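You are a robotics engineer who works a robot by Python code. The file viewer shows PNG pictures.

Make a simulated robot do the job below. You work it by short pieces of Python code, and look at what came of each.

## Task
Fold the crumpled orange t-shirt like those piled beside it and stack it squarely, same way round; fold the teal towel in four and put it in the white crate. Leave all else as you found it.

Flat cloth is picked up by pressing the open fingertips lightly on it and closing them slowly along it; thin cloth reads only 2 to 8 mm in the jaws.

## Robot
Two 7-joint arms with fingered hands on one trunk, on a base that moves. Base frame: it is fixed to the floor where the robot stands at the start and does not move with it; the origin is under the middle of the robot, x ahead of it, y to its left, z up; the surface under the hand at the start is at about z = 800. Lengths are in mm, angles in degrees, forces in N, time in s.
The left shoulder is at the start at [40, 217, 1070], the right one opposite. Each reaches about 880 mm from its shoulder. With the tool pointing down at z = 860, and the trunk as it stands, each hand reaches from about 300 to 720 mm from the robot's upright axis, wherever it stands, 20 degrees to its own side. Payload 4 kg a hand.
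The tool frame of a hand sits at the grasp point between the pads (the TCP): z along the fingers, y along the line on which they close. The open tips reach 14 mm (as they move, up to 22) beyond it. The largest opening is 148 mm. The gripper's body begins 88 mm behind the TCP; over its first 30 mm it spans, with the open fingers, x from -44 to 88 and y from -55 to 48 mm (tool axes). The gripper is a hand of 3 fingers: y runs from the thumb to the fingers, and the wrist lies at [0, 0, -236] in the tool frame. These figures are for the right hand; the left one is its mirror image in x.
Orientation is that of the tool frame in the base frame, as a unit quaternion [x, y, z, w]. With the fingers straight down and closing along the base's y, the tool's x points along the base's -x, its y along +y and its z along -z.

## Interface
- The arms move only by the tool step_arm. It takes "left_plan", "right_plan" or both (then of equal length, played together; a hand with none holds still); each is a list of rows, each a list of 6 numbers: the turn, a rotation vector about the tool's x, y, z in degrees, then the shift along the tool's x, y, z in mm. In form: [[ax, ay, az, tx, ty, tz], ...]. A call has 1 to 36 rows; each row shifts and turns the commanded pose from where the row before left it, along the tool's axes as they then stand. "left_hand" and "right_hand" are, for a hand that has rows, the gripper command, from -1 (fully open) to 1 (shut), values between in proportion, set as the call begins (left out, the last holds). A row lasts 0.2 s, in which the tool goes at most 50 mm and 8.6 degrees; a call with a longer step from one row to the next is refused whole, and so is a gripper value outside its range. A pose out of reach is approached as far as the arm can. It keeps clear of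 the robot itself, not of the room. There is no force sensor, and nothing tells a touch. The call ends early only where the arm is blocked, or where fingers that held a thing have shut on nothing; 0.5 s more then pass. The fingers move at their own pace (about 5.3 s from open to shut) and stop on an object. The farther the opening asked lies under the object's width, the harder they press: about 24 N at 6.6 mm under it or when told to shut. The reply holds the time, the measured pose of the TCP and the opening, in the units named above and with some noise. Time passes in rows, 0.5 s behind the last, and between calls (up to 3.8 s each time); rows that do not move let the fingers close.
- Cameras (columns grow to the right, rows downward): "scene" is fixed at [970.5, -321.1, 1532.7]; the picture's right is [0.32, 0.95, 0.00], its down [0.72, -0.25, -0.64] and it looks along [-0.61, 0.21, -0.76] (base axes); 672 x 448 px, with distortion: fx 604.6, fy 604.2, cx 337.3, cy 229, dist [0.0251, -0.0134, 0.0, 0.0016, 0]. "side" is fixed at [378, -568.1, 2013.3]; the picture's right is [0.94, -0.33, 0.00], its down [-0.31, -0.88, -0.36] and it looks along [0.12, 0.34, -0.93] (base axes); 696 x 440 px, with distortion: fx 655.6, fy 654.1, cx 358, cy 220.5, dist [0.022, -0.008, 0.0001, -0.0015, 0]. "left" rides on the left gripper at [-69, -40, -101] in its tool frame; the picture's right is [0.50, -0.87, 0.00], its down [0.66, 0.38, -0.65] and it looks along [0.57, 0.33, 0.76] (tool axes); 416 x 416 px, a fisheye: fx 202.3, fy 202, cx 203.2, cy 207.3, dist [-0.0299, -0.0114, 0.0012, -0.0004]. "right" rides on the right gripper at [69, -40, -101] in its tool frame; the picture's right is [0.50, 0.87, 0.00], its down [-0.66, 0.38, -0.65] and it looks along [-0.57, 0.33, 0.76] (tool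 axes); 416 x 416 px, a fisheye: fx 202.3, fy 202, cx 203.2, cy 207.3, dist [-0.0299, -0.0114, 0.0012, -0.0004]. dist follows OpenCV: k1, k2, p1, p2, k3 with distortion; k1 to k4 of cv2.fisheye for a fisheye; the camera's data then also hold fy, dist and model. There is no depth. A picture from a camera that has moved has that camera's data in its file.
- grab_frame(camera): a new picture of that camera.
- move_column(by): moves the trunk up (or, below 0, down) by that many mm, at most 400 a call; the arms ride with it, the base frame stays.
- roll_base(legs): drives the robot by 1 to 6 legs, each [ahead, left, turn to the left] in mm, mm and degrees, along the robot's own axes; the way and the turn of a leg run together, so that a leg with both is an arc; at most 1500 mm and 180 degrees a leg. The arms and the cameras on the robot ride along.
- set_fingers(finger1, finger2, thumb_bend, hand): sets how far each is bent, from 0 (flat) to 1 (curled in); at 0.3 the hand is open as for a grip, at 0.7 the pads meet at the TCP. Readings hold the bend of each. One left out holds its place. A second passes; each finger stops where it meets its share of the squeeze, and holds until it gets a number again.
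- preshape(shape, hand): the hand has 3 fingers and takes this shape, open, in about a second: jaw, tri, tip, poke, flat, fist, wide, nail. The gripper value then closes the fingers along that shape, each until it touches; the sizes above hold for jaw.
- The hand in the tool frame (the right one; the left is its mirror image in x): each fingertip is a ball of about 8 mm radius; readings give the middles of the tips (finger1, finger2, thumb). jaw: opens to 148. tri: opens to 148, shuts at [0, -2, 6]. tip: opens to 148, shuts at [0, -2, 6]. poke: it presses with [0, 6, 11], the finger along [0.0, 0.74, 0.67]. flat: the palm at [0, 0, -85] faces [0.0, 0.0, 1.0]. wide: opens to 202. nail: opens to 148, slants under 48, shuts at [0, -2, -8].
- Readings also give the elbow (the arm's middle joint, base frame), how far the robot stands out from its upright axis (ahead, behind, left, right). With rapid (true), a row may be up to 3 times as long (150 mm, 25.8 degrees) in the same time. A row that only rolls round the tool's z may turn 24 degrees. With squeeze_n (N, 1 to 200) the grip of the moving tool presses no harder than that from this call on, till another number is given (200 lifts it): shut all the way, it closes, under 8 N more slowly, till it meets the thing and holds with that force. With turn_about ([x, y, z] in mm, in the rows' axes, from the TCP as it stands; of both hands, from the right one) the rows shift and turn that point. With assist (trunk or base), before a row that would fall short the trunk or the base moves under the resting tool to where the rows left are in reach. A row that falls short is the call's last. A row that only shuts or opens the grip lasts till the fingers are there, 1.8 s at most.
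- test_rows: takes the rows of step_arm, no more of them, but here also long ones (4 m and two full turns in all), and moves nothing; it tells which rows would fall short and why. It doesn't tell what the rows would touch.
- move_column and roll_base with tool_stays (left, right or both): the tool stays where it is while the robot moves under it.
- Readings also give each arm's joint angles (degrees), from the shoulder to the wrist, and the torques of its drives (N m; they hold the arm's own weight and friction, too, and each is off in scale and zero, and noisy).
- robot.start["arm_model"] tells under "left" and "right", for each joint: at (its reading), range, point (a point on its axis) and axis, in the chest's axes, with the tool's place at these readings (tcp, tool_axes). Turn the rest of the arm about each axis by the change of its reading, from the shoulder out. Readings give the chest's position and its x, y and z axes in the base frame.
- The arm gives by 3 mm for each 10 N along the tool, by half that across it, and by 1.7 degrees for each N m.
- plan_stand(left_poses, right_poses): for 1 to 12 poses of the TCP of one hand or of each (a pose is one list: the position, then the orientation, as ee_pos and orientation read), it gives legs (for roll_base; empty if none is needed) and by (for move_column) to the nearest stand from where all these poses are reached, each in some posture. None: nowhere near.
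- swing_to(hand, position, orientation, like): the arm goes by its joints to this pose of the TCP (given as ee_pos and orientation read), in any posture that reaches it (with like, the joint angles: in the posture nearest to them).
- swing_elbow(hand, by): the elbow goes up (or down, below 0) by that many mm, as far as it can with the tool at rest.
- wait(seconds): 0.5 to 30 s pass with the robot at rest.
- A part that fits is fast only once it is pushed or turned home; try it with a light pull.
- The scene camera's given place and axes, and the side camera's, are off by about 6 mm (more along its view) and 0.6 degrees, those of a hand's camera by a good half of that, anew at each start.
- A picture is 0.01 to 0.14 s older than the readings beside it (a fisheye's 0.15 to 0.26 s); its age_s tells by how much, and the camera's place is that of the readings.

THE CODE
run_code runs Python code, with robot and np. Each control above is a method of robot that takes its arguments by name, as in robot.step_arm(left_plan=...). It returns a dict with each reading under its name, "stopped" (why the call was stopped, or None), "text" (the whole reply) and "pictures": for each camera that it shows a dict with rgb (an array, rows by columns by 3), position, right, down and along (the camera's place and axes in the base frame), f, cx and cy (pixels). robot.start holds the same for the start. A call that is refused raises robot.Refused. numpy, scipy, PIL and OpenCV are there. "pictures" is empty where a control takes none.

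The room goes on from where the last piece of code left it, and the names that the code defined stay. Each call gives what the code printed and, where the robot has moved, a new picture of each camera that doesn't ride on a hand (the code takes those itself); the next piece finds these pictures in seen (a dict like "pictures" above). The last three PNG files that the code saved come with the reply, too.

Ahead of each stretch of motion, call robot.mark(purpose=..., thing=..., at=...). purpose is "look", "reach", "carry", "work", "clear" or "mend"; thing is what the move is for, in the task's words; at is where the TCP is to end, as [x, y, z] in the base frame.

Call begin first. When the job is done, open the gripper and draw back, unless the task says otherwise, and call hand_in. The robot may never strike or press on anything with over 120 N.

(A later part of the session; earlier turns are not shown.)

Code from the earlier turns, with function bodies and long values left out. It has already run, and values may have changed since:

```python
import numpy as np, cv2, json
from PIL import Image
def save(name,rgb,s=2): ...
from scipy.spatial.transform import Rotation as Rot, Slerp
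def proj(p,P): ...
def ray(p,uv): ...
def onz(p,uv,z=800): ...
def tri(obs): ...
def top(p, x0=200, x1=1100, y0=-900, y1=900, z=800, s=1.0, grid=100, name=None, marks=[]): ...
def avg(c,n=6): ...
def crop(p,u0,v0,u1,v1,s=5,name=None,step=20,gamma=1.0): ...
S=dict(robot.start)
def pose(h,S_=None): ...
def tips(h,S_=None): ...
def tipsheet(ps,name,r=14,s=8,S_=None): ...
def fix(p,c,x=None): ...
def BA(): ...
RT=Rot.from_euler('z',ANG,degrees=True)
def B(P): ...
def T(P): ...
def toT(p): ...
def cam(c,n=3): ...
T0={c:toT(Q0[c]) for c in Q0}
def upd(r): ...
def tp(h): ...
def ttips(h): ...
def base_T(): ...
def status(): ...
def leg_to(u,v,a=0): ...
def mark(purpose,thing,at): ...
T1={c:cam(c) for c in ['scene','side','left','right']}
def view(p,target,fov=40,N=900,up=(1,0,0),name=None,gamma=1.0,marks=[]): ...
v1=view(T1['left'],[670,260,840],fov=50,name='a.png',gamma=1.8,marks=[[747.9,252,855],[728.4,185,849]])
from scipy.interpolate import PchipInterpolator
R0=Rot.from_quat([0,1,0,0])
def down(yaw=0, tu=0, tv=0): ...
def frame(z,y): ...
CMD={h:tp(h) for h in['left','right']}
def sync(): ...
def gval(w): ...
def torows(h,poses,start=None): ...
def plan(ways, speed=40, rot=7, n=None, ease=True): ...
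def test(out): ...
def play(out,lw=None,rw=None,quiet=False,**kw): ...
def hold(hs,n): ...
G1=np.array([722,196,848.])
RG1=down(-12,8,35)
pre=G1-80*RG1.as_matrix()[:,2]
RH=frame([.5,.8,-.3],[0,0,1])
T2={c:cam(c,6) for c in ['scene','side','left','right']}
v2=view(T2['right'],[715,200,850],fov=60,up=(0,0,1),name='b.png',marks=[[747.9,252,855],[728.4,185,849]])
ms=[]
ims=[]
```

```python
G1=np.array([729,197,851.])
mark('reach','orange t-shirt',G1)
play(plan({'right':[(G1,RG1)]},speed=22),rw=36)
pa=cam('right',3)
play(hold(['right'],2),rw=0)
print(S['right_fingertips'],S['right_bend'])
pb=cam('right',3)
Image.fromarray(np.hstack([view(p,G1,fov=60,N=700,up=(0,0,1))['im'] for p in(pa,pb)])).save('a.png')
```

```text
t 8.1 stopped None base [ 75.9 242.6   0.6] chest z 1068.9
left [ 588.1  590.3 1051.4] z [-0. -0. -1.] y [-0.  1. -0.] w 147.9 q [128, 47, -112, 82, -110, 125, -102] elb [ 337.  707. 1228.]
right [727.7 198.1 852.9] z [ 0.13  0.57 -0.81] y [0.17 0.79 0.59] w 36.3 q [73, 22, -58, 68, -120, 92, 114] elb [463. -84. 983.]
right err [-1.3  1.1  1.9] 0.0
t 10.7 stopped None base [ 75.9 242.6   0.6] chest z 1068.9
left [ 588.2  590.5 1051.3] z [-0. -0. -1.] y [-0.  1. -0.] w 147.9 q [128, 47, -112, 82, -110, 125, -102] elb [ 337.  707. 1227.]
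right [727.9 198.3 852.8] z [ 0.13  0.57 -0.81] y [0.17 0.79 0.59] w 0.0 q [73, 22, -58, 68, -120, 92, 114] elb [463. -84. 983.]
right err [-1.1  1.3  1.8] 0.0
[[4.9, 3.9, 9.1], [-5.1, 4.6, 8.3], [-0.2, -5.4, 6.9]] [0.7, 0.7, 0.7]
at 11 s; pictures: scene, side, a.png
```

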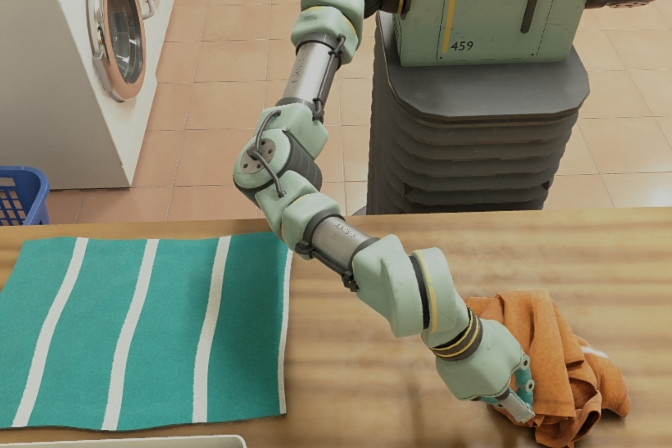

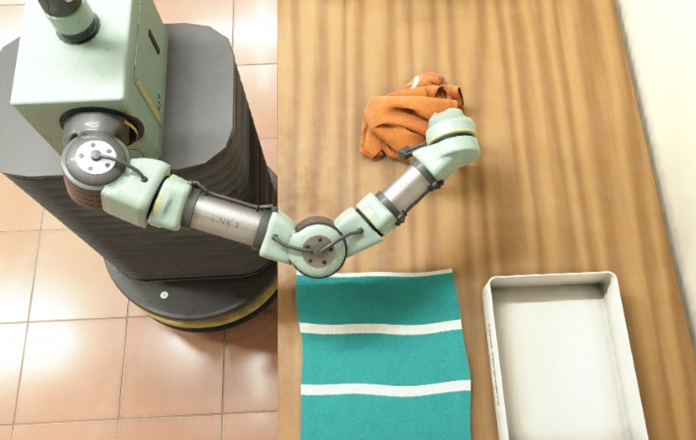

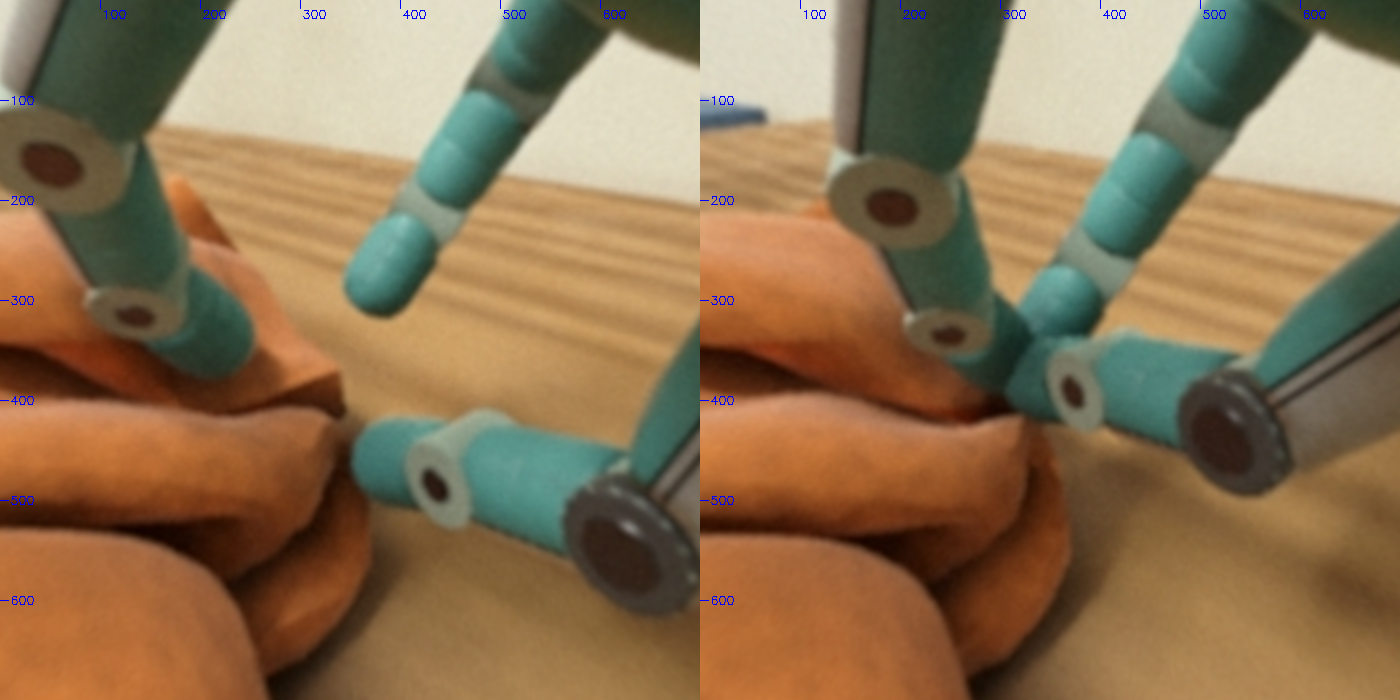

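```python
G1=np.array([722,220,843.])
mark('mend','orange t-shirt',G1)
p0=CMD['right'][0]
out={'right':[(p0+np.array([-1,-1,1.])*k,RG1) for k in(1,2,3,4,4,4)]+[(p0+np.array([-4,-4,4.])+(G1-p0-np.array([-4,-4,4.]))*f,RG1) for f in(.15,.45,.8,1)]}
play(out,rw=48)
pa=cam('right',3)
play(hold(['right'],2),rw=0)
print(S['right_fingertips'],S['right_bend'])
pb=cam('right',3)
Image.fromarray(np.hstack([view(p,G1,fov=60,N=700,up=(0,0,1))['im'] for p in(pa,pb)])).save('a.png')
```

```text
t 13.2 stopped None base [ 75.9 242.6   0.6] chest z 1068.9
left [ 588.2  590.5 1051.3] z [-0. -0. -1.] y [-0.  1. -0.] w 147.9 q [128, 47, -112, 82, -110, 125, -102] elb [ 337.  707. 1227.]
right [720.9 221.2 844.9] z [ 0.13  0.57 -0.81] y [0.17 0.79 0.59] w 46.9 q [72, 20, -59, 70, -122, 91, 117] elb [465. -73. 976.]
right err [-1.1  1.2  1.9] 0.0
t 16.1 stopped None base [ 75.9 242.6   0.6] chest z 1068.9
left [ 588.2  590.5 1051.3] z [-0. -0. -1.] y [-0.  1. -0.] w 147.9 q [128, 47, -112, 82, -110, 125, -102] elb [ 337.  707. 1227.]
right [721.1 221.2 845. ] z [ 0.13  0.57 -0.81] y [0.17 0.79 0.59] w 0.0 q [72, 20, -59, 70, -122, 91, 117] elb [465. -73. 976.]
right err [-0.9  1.2  2. ] 0.0
[[8.9, 6.1, 7.8], [-5.4, 3.1, 6.2], [-0.5, -5.5, 5.9]] [0.67, 0.7, 0.7]
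at 16 s; pictures: scene, side, a.png
```

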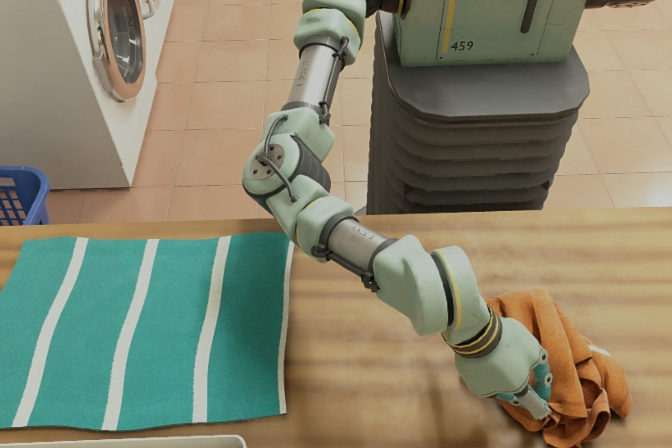

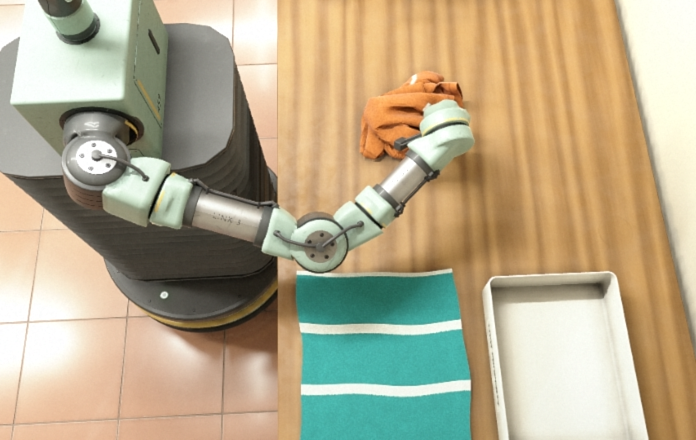

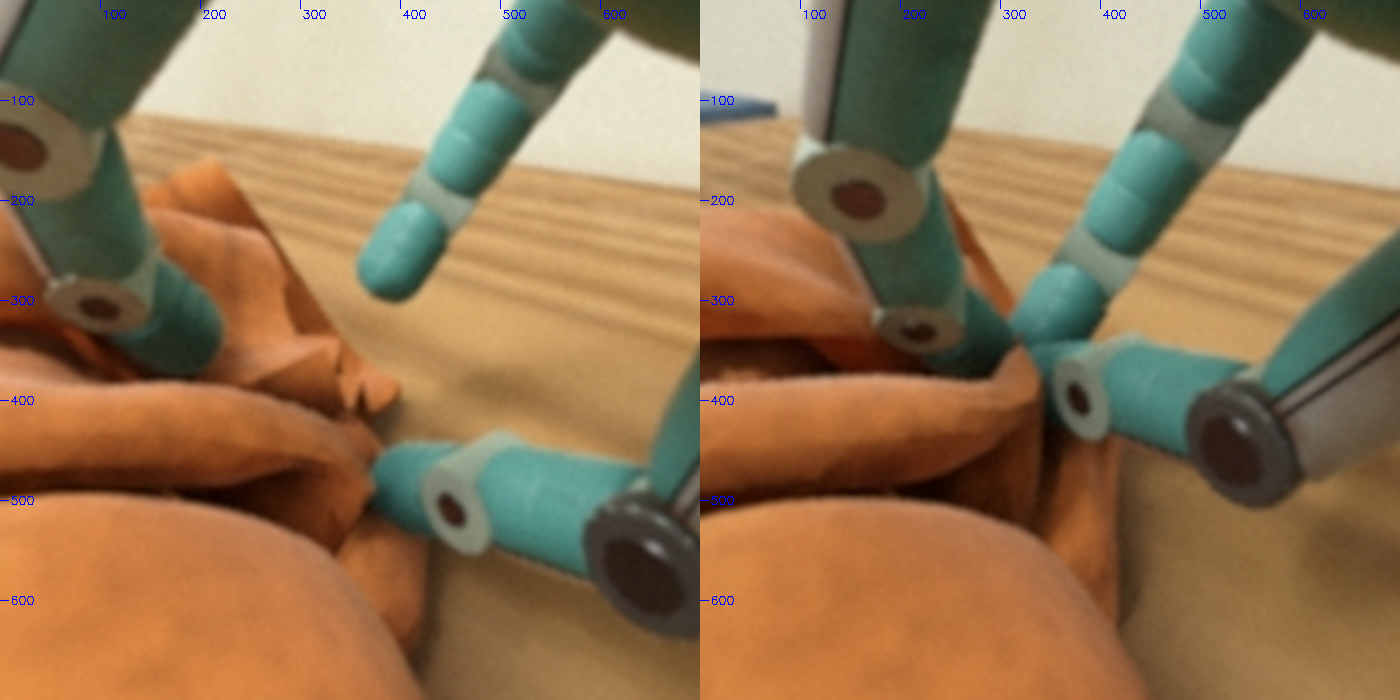

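```python
mark('work','orange t-shirt',[620,170,1400])
play(plan({'right':[([690,210,1000],down(-12,14,40))]},speed=30))
print(S['right_fingertips'],S['right_bend'])
pb=cam('right',3)
save('a.png',pb['rgb'],2)
```

```text
t 18.0 stopped None base [ 75.9 242.6   0.6] chest z 1068.4
left [ 588.2  590.4 1051.4] z [-0. -0. -1.] y [-0.  1. -0.] w 147.9 q [128, 47, -112, 82, -110, 125, -102] elb [ 337.  707. 1227.]
right [ 688.5  210.4 1002.3] z [ 0.22  0.64 -0.74] y [0.12 0.73 0.67] w 0.0 q [81, 26, -52, 85, -121, 98, 127] elb [ 463. -111. 1035.]
right err [-1.5  0.4  2.3] 0.3
[[8.9, 6.1, 7.8], [-5.4, 3.1, 6.2], [-0.5, -5.5, 5.9]] [0.67, 0.7, 0.7]
at 18 s; pictures: scene, side, a.png
```

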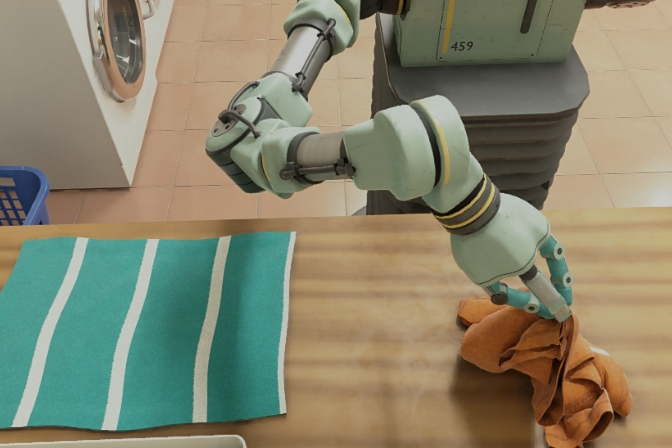

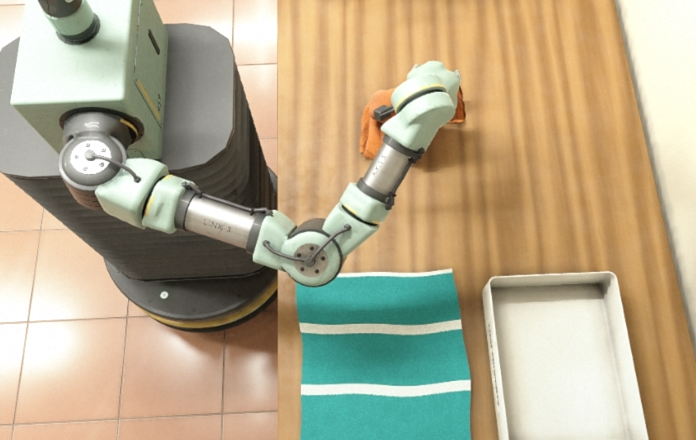

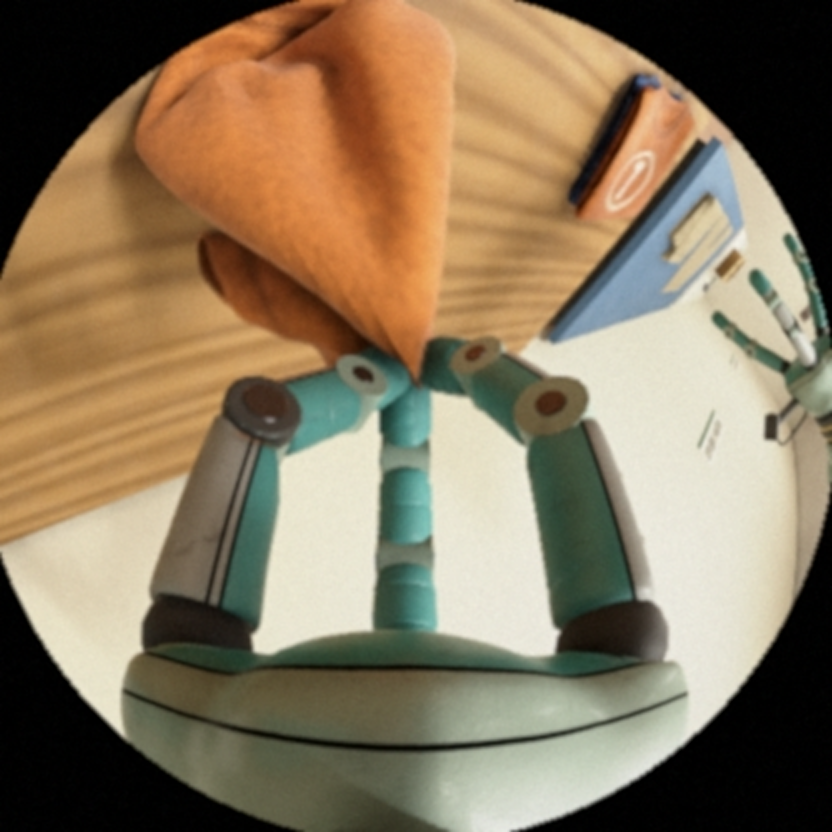

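```python
AM=robot.start['arm_model']
def fk(h,q):
    m=AM[h]; R=np.eye(3); t=np.zeros(3); pts=[];axs=[]
    for i in range(7):
        p=np.array(m['point'][i]);a=np.array(m['axis'][i]);a=a/np.linalg.norm(a)
        pts.append(R@p+t);axs.append(R@a)
        Ri=Rot.from_rotvec(a*np.radians(q[i]-m['at'][i])).as_matrix()
        t=t+R@(p-Ri@p); R=R@Ri
    return R@np.array(m['tcp'])+t,R@np.array(m['tool_axes']).T,np.array(pts),np.array(axs)
def chest():
    return T(S['chest position']),RT.inv().as_matrix()@np.array(S['chest axes']).T
def ik(h,p,R,q0,ch=None,it=60):
    c,C=ch or chest(); p=C.T@(np.asarray(p)-c); M=C.T@R.as_matrix(); q=np.array(q0,float); rg=np.array(AM[h]['range'])
    for _ in range(it):
        x,X,pts,axs=fk(h,q)
        e=np.r_[p-x,200*Rot.from_matrix(M@X.T).as_rotvec()]
        if np.linalg.norm(e)<.3: break
        J=np.vstack([np.cross(axs,x-pts).T,200*axs.T])
        w=np.clip(np.minimum(q-rg[:,0],rg[:,1]-q)/25,.03,1)
        dq=w*(J.T@np.linalg.solve((J*w)@J.T+100*np.eye(6),e))
        q=np.clip(q+np.degrees(dq)*min(1,.2/np.abs(dq).max()),rg[:,0],rg[:,1])
    return q,np.linalg.norm(e),pts@C.T+c
def sim(out,ch=None,q0=None,every=4):
    for h in out:
        q=(q0 or {}).get(h,S[h+'_joint angles'])
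        for i,(p,R) in enumerate(out[h]):
            q,e,pts=ik(h,p,R,q,ch)
            if i%every==every-1 or i==len(out[h])-1 or e>2: print(h,i,np.round(p),q.round().astype(int),'e %.0f'%e,'elb',pts[3].round(),'wr',pts[5].round())
RH=frame([.55,.7,-.4],[-.1,.5,.8])
RL=frame([.45,-.8,-.35],[.6,.4,-.5])
out=plan({'right':[([660,190,1180],down(-12,22,48)),([620,130,1380],RH)],'left':[([540,530,1070],down(-5,15,-35)),([500,450,1090],RL)]})
sim(out); test(out);
```

```text
right 3 [ 673.  201. 1104.] [  88   27  -47   85 -119  101  129] e 0 elb [ 462. -118. 1079.] wr [ 605.   39. 1261.]
right 7 [ 651.  180. 1230.] [  99   29  -43   84 -118  104  131] e 0 elb [ 450. -127. 1142.] wr [ 557.    8. 1362.]
right 11 [ 624.  137. 1363.] [ 113   30  -41   77 -120  106  130] e 0 elb [ 419. -137. 1216.] wr [ 495.  -33. 1464.]
right 12 [ 620.  130. 1380.] [ 115   30  -41   75 -120  106  129] e 0 elb [ 413. -137. 1226.] wr [ 487.  -39. 1477.]
left 3 [ 559.  557. 1062.] [121  60 -96  94 -97 111 -91] e 0 elb [ 296.  764. 1174.] wr [ 522.  639. 1280.]
left 7 [ 529.  511. 1075.] [111  73 -83 110 -81  84 -83] e 0 elb [ 241.  802. 1121.] wr [ 452.  662. 1239.]
left 11 [ 503.  457. 1088.] [102  82 -79 127 -69  50 -86] e 0 elb [ 196.  818. 1091.] wr [ 396.  645. 1182.]
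left 12 [ 500.  450. 1090.] [101  82 -79 128 -68  46 -88] e 0 elb [ 193.  818. 1089.] wr [ 392.  642. 1174.]
13 rows: every row is in reach
left fingertips at the last pose, as now bent (base frame): [[684.0, 281.0, 1123.0], [598.0, 305.0, 1013.0], [547.0, 248.0, 1133.0]]
right fingertips at the last pose, as now bent (base frame): [[629.0, -44.0, 1380.0], [637.0, -56.0, 1383.0], [632.0, -58.0, 1374.0]]
at 19 s; pictures: scene, side
```

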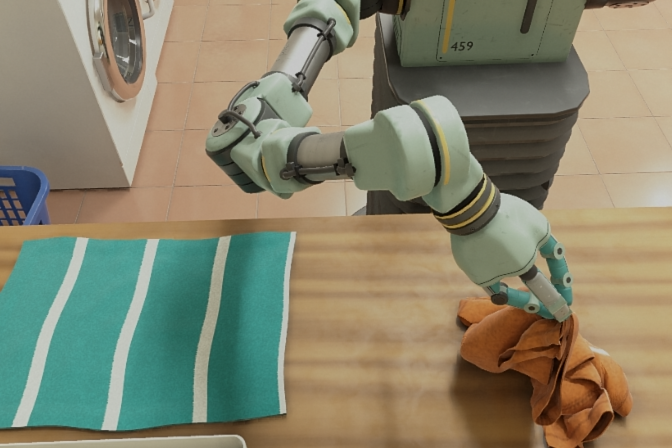

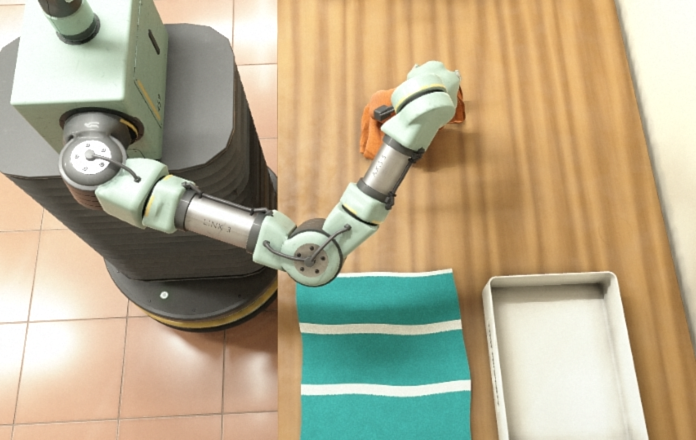

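```python
mark('work','orange t-shirt',[620,130,1380])
out=plan({'right':[([660,190,1180],down(-12,22,48)),([620,130,1380],RH)],'left':[([540,530,1070],down(-5,15,-35)),([500,450,1090],RL)]},speed=30)
play(out,lw=90)
print(S['right_fingertips'],S['right_bend'])
T3={c:cam(c,3) for c in ['scene','side','left','right']}; S3=dict(S)
save('l.png',T3['left']['rgb'],2); save('r.png',T3['right']['rgb'],2)
```

```text
t 22.6 stopped None base [ 75.9 242.6   0.6] chest z 1069.2
left [ 498.   449.9 1091.8] z [ 0.46 -0.81 -0.35] y [ 0.62  0.58 -0.53] w 89.7 q [101, 83, -78, 129, -68, 46, -86] elb [ 188.  817. 1090.]
right [ 618.2  129.7 1382. ] z [ 0.57  0.71 -0.41] y [-0.09  0.55  0.83] w 0.0 q [115, 30, -41, 76, -120, 107, 130] elb [ 411. -139. 1228.]
right err [-1.8 -0.3  2. ] 0.3
left err [-2.  -0.1  1.8] 0.5
[[8.9, 6.1, 7.8], [-5.4, 3.1, 6.2], [-0.5, -5.5, 5.9]] [0.67, 0.7, 0.7]
at 23 s; pictures: scene, side, l.png, r.png
```

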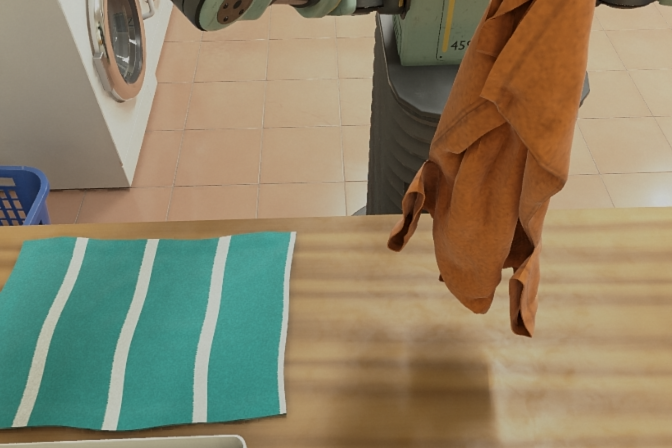

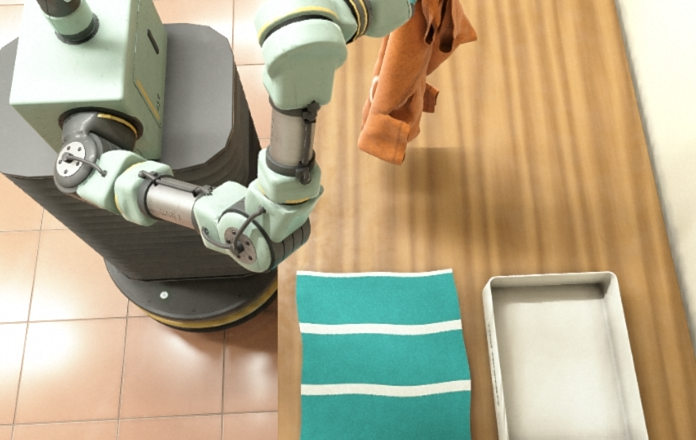

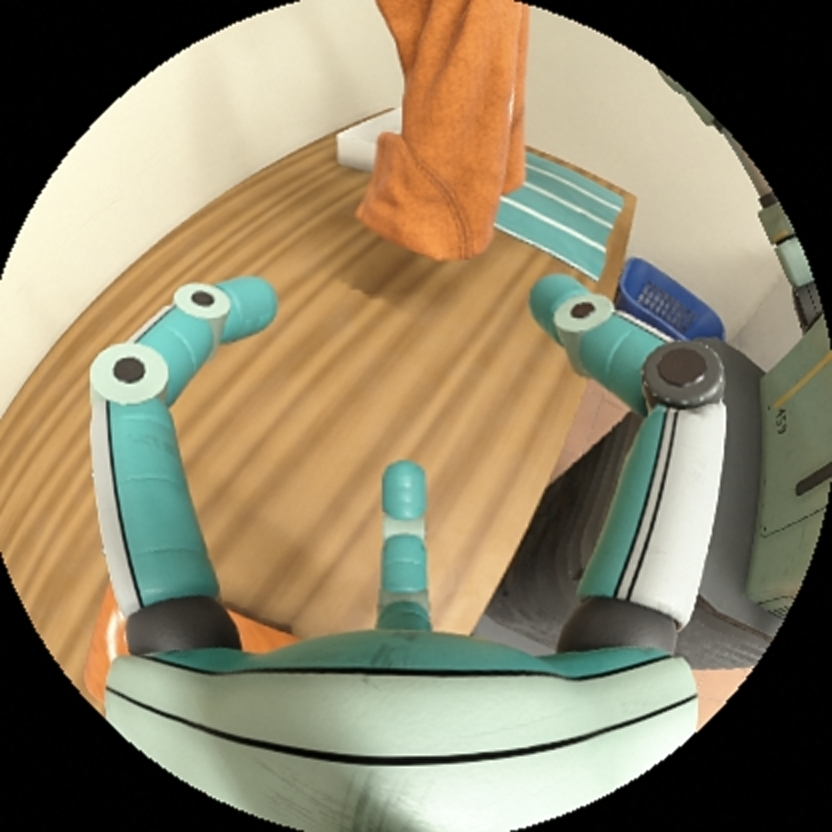

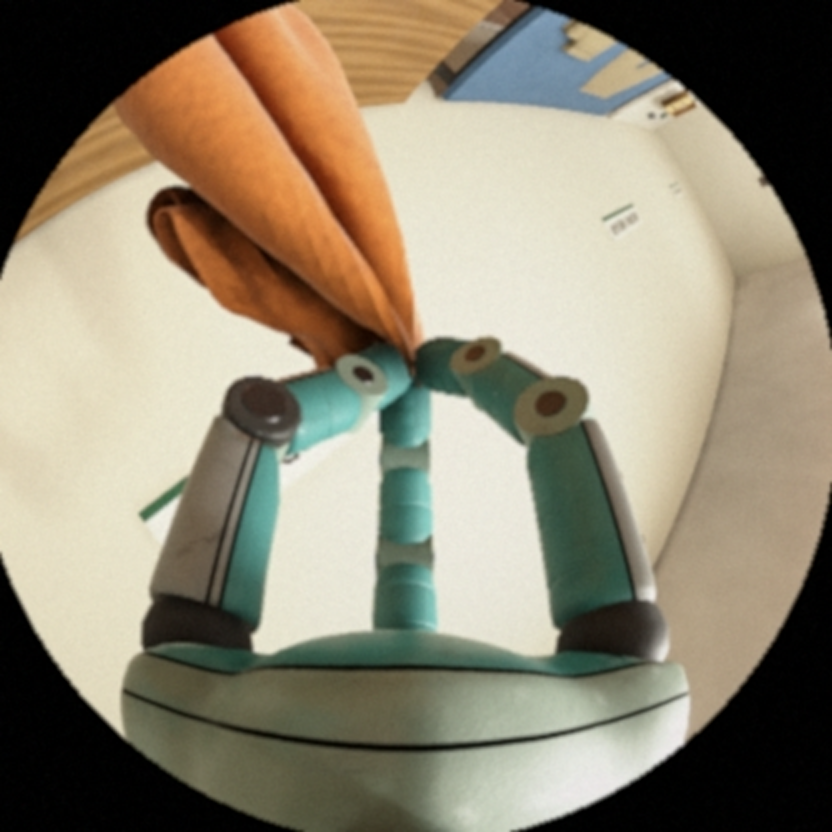

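```python
T3={c:cam(c,6) for c in ['scene','side','left','right']}
crop(T3['scene'],370,0,610,350,4,'a.png',gamma=.7)
crop(T3['side'],340,0,500,180,6,'b.png')
v3=view(T3['left'],[610,150,1060],fov=55,up=(0,0,1),name='c.png',gamma=1.2)
```

```text
at 26 s; pictures: a.png, b.png, c.png
```

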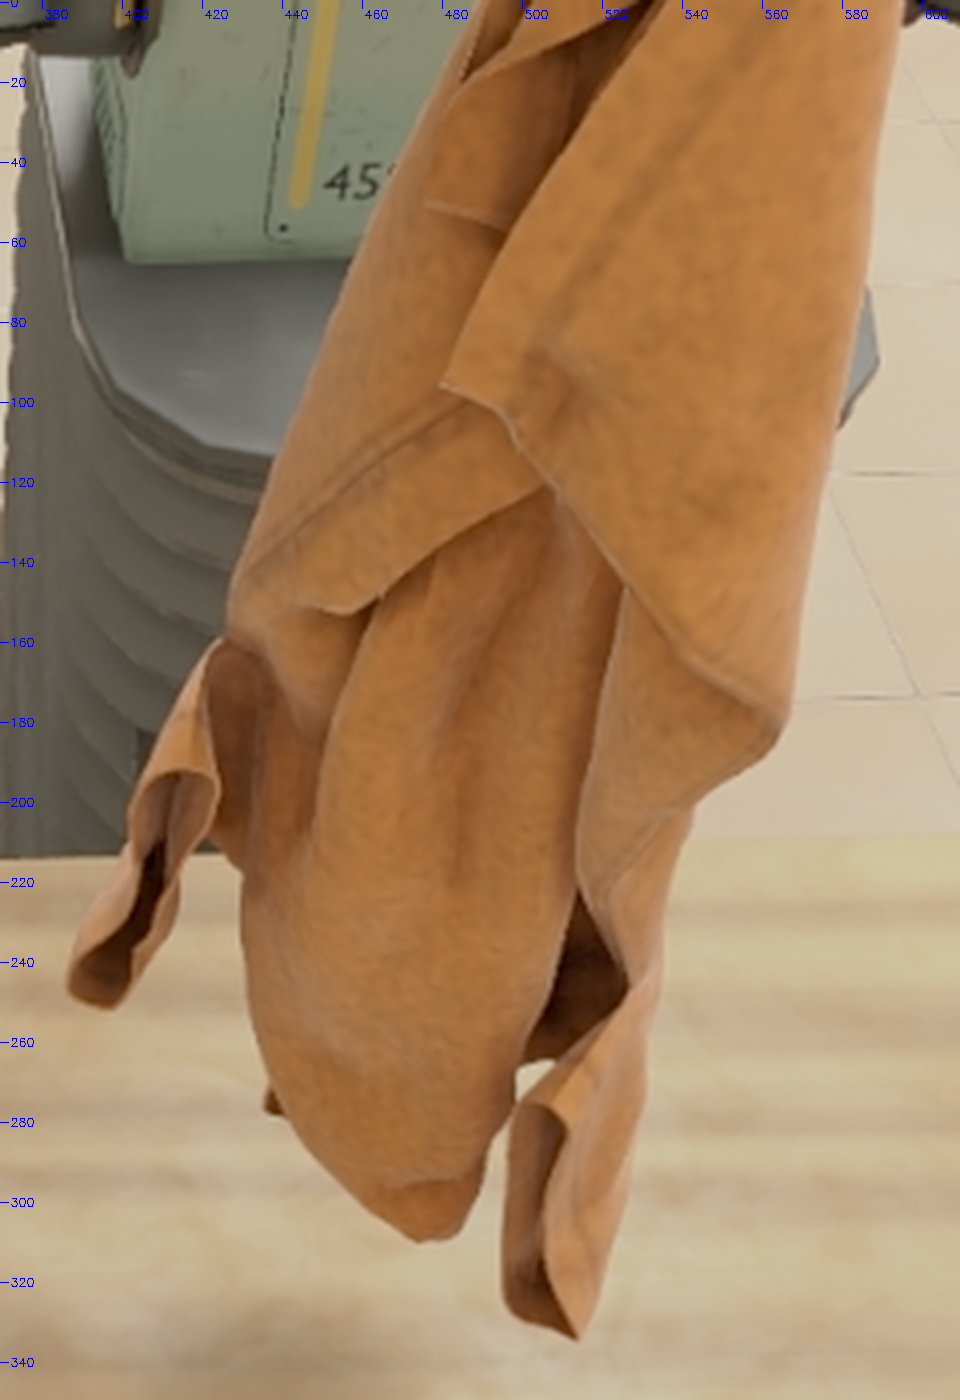

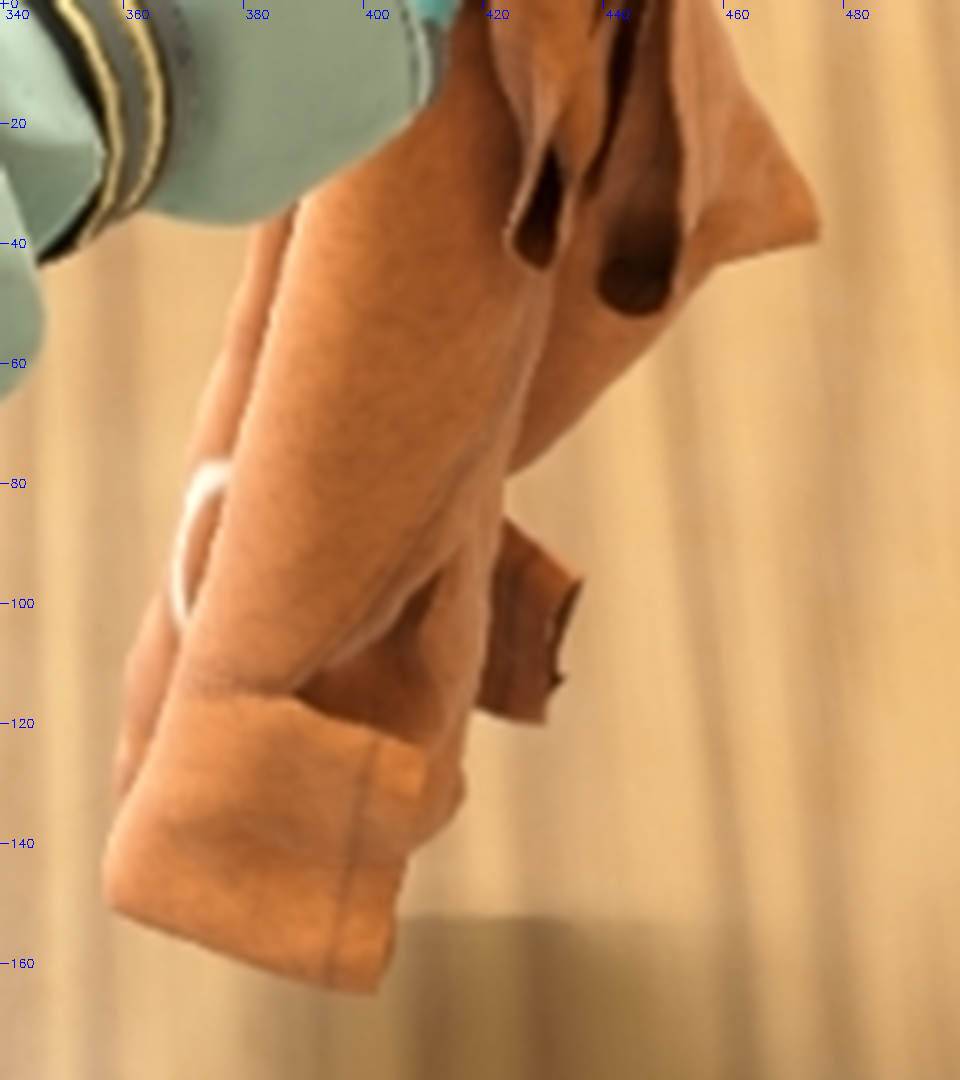

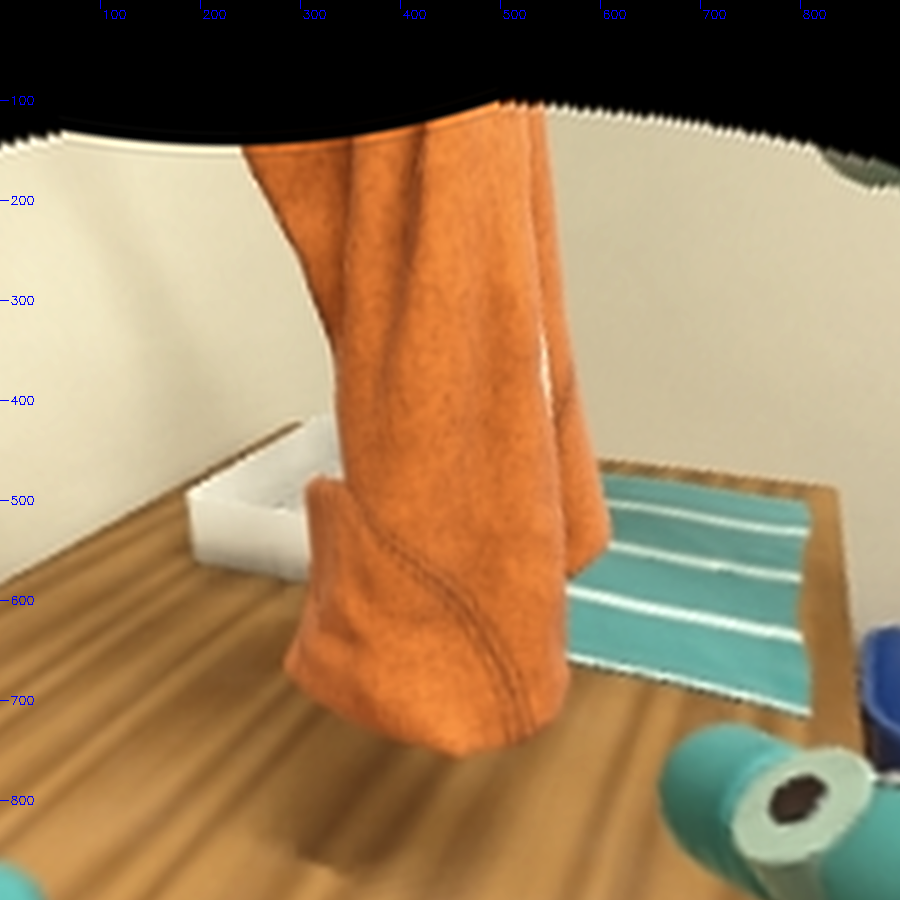

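```python
sc,sd=T3['scene'],T3['side']
for n,o in dict(Lcuff_low=[(sc,(514,334)),(v3,(287,665))],Lcuff_up=[(sc,(503,273)),(v3,(312,480)),(sd,(436,95))],
  Rcuff_low=[(sc,(393,251)),(sd,(402,165))],Rcuff_up=[(sc,(414,192)),(sd,(410,124))],Lhem=[(sc,(480,96)),(sd,(476,38))],
  Rarmpit=[(sc,(427,159)),(sd,(389,116))],Rsh=[(sd,(357,148)),(v3,(610,540))],back=[(sc,(477,310)),(sd,(416,135))]).items():
    X,e=tri(o); print(n,X.round(),np.round(e,1))
for uv in [(520,745),(455,755),(568,690)]:
    d=ray(v3,uv)[0]
    print(uv,[ (v3['position']+d*(v-v3['position'][1])/d[1]).round() for v in(160,180,200)],[proj(sc,v3['position']+d*(v-v3['position'][1])/d[1]).round() for v in(160,180,200)])
```

```text
Lcuff_low [687. 183. 943.] [0.3 0.3]
Lcuff_up [ 677.  158. 1041.] [5.8 4.5 2.2]
Rcuff_low [ 615.   50. 1005.] [1.6 1.6]
Rcuff_up [ 623.   65. 1111.] [1.9 1.9]
Lhem [ 700.   87. 1286.] [5.7 5.7]
Rarmpit [ 590.   79. 1121.] [1. 1.]
Rsh [541.  88. 997.] [0.9 0.9]
back [650. 147. 933.] [4. 4.]
(520, 745) [array([568., 160., 910.]), array([562., 180., 926.]), array([557., 200., 943.])] [array([470., 266.]), array([487., 254.]), array([504., 242.])]
(455, 755) [array([603., 160., 894.]), array([596., 180., 911.]), array([588., 200., 928.])] [array([472., 296.]), array([490., 283.]), array([507., 269.])]
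(568, 690) [array([545., 160., 949.]), array([541., 180., 963.]), array([536., 200., 977.])] [array([471., 233.]), array([489., 222.]), array([507., 212.])]
at 26 s; pictures: none, as the robot has not moved
```

```python
Rz=lambda a:Rot.from_euler('z',a,degrees=True)
Ra=Rz(20)*RH
Rb=Rz(20)*down(-12,10,38)
out=plan({'right':[([700,205,1320],Rz(14)*RH),([735,235,1240],Ra),([690,235,1160],Ra),([560,235,1030],Slerp([0,1],Rot.concatenate([Ra,Rb]))(.5)),([430,235,905],Rb)],
 'left':[([540,490,1085],None),([570,500,1075],down(0,18,-40)),([600,500,1060],down(25,12,-25)),([630,480,1030],down(60,5,-10)),([650,460,1000],down(90))]},speed=28)
sim(out); test(out);
```

```text
right 3 [ 687.  193. 1335.] [ 109   21  -40   60 -115  100  113] e 0 elb [ 449.  -79. 1203.] wr [ 588.    3. 1431.]
right 7 [ 725.  226. 1281.] [ 104   16  -40   52 -112   97  102] e 0 elb [ 466.  -48. 1177.] wr [ 647.   26. 1377.]
right 11 [ 729.  235. 1219.] [  95   17  -39   59 -111   94  101] e 0 elb [ 476.  -57. 1126.] wr [ 662.   31. 1315.]
right 15 [ 677.  235. 1143.] [  82   24  -38   84 -113   91  114] e 0 elb [ 468.  -99. 1048.] wr [ 614.   33. 1247.]
right 19 [ 598.  235. 1066.] [  75   29  -40  103 -115   95  124] e 0 elb [ 450. -128. 1008.] wr [ 558.   45. 1199.]
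right 23 [518. 235. 989.] [  69   32  -43  118 -117   98  133] e 0 elb [ 433. -145.  975.] wr [ 503.   62. 1149.]
right 27 [440. 235. 914.] [  63   33  -49  131 -120  100  141] e 0 elb [ 419. -149.  942.] wr [ 450.   83. 1095.]
right 28 [430. 235. 905.] [  62   33  -50  132 -121  101  142] e 0 elb [ 417. -148.  938.] wr [ 444.   86. 1088.]
left 3 [ 532.  485. 1086.] [  98   81  -78  119  -61   50 -101] e 0 elb [ 198.  817. 1086.] wr [ 424.  677. 1170.]
left 7 [ 556.  497. 1081.] [105  74 -81 110 -74  69 -85] e 0 elb [ 240.  803. 1109.] wr [ 461.  668. 1213.]
left 11 [ 578.  500. 1071.] [113  62 -88  99 -85  89 -69] e 0 elb [ 295.  772. 1148.] wr [ 514.  634. 1254.]
left 15 [ 605.  499. 1056.] [118  52 -95  90 -93 100 -51] e 0 elb [ 335.  733. 1181.] wr [ 559.  590. 1269.]
left 19 [ 623.  487. 1039.] [ 118   44 -100   85  -98  105  -32] e 0 elb [ 367.  696. 1200.] wr [ 591.  542. 1265.]
left 23 [ 637.  474. 1020.] [ 118   37 -104   79 -102  109  -15] e 0 elb [ 394.  658. 1208.] wr [ 621.  500. 1254.]
left 27 [ 649.  462. 1002.] [ 116   30 -107   74 -105  113    1] e 0 elb [ 417.  621. 1209.] wr [ 646.  464. 1238.]
left 28 [ 650.  460. 1000.] [ 116   29 -108   73 -105  114    2] e 0 elb [ 420.  616. 1209.] wr [ 650.  460. 1236.]
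29 rows: every row is in reach
left fingertips at the last pose, as now bent (base frame): [[743.0, 301.0, 996.0], [716.0, 213.0, 996.0], [805.0, 234.0, 996.0]]
right fingertips at the last pose, as now bent (base frame): [[473.0, 110.0, 903.0], [486.0, 105.0, 903.0], [480.0, 98.0, 898.0]]
at 26 s; pictures: scene, side
```

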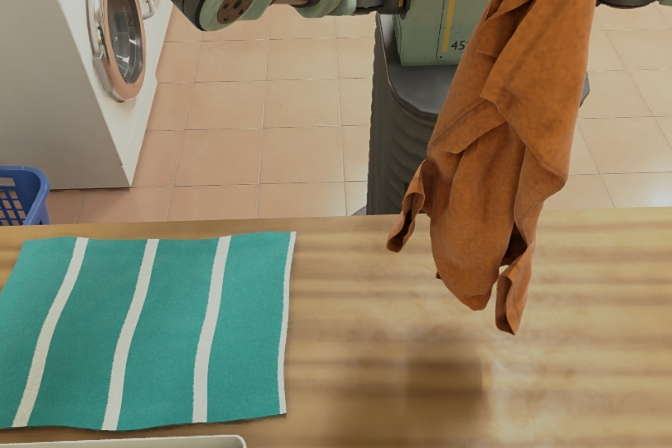

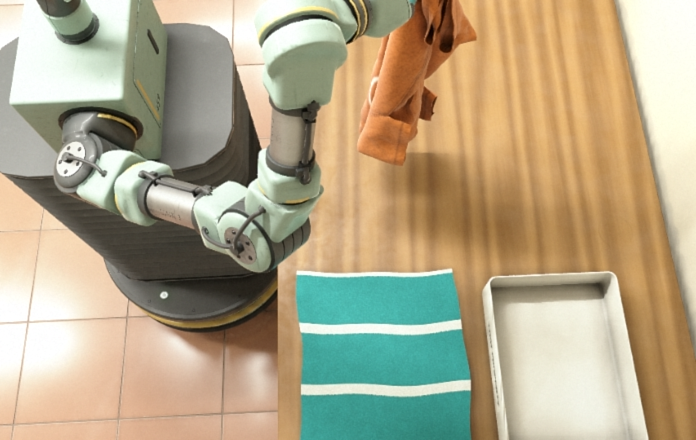

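```python
mark('work','orange t-shirt',[430,235,905])
play(out,lw=50)
print(S['right_fingertips'],S['right_bend'])
def look(n=3):
    return {c:cam(c,n) for c in ['scene','side','left','right']}
def tops(V,name='t.png',x0=350,x1=850,y0=-100,y1=600,z=806,s=1.1,marks=[],cs=('scene','side','left','right')):
    ims=[top(V[c],x0,x1,y0,y1,z=z,s=s,grid=50,marks=marks) for c in cs]
    if len(ims)==4: im=np.vstack([np.hstack(ims[:2]),np.hstack(ims[2:])])
    else: im=np.hstack(ims)
    Image.fromarray(im).save(name)
T4=look(); tops(T4)
```

```text
t 32.3 stopped None base [ 75.9 242.6   0.6] chest z 1069.2
left [ 648.1  459.6 1001.7] z [ 0.  0. -1.] y [-1. -0. -0.] w 49.9 q [117, 30, -107, 75, -106, 115, 4] elb [ 416.  621. 1211.]
right [429.3 235.9 906.4] z [-0.06  0.63 -0.77] y [-0.12  0.76  0.64] w 0.0 q [63, 33, -50, 134, -121, 100, 144] elb [ 420. -149.  941.]
right err [-0.7  0.9  1.4] 0.2
left err [-1.9 -0.4  1.7] 0.1
[[8.9, 6.1, 7.8], [-5.4, 3.1, 6.2], [-0.5, -5.5, 5.9]] [0.67, 0.71, 0.7]
at 32 s; pictures: scene, side, t.png
```

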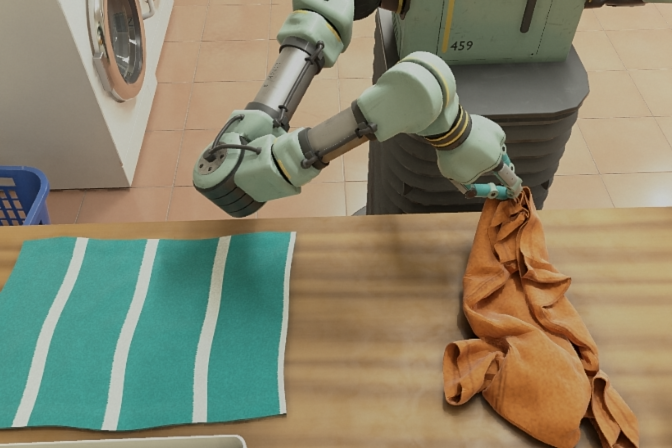

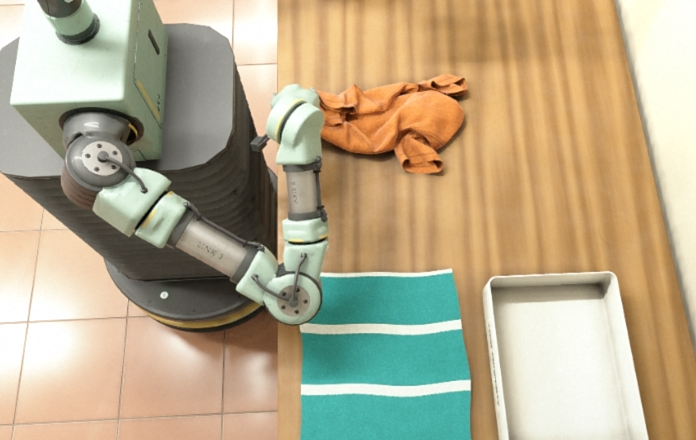

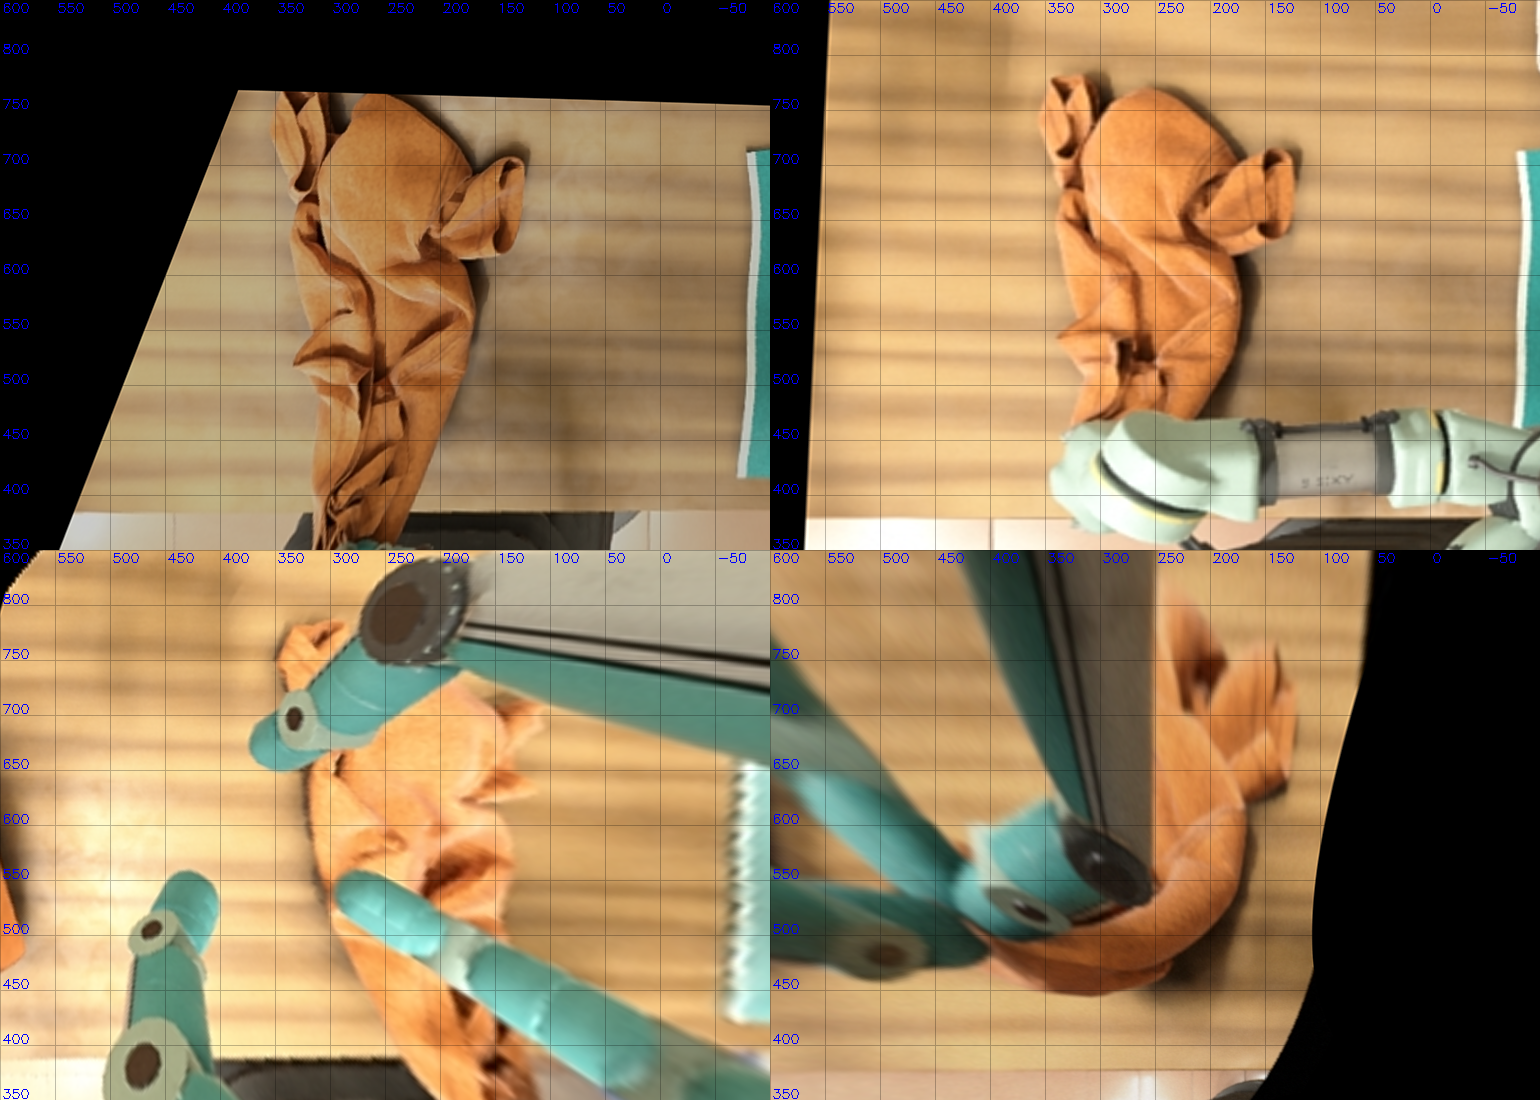

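```python
T4=look(6)
crop(T4['scene'],430,290,660,448,6,'a.png',gamma=.7)
crop(T4['side'],370,60,480,185,9,'b.png')
v4=view(T4['left'],[700,300,820],fov=45,up=(0,0,1),name='c.png',gamma=1.6)
```

```text
at 32 s; pictures: a.png, b.png, c.png
```

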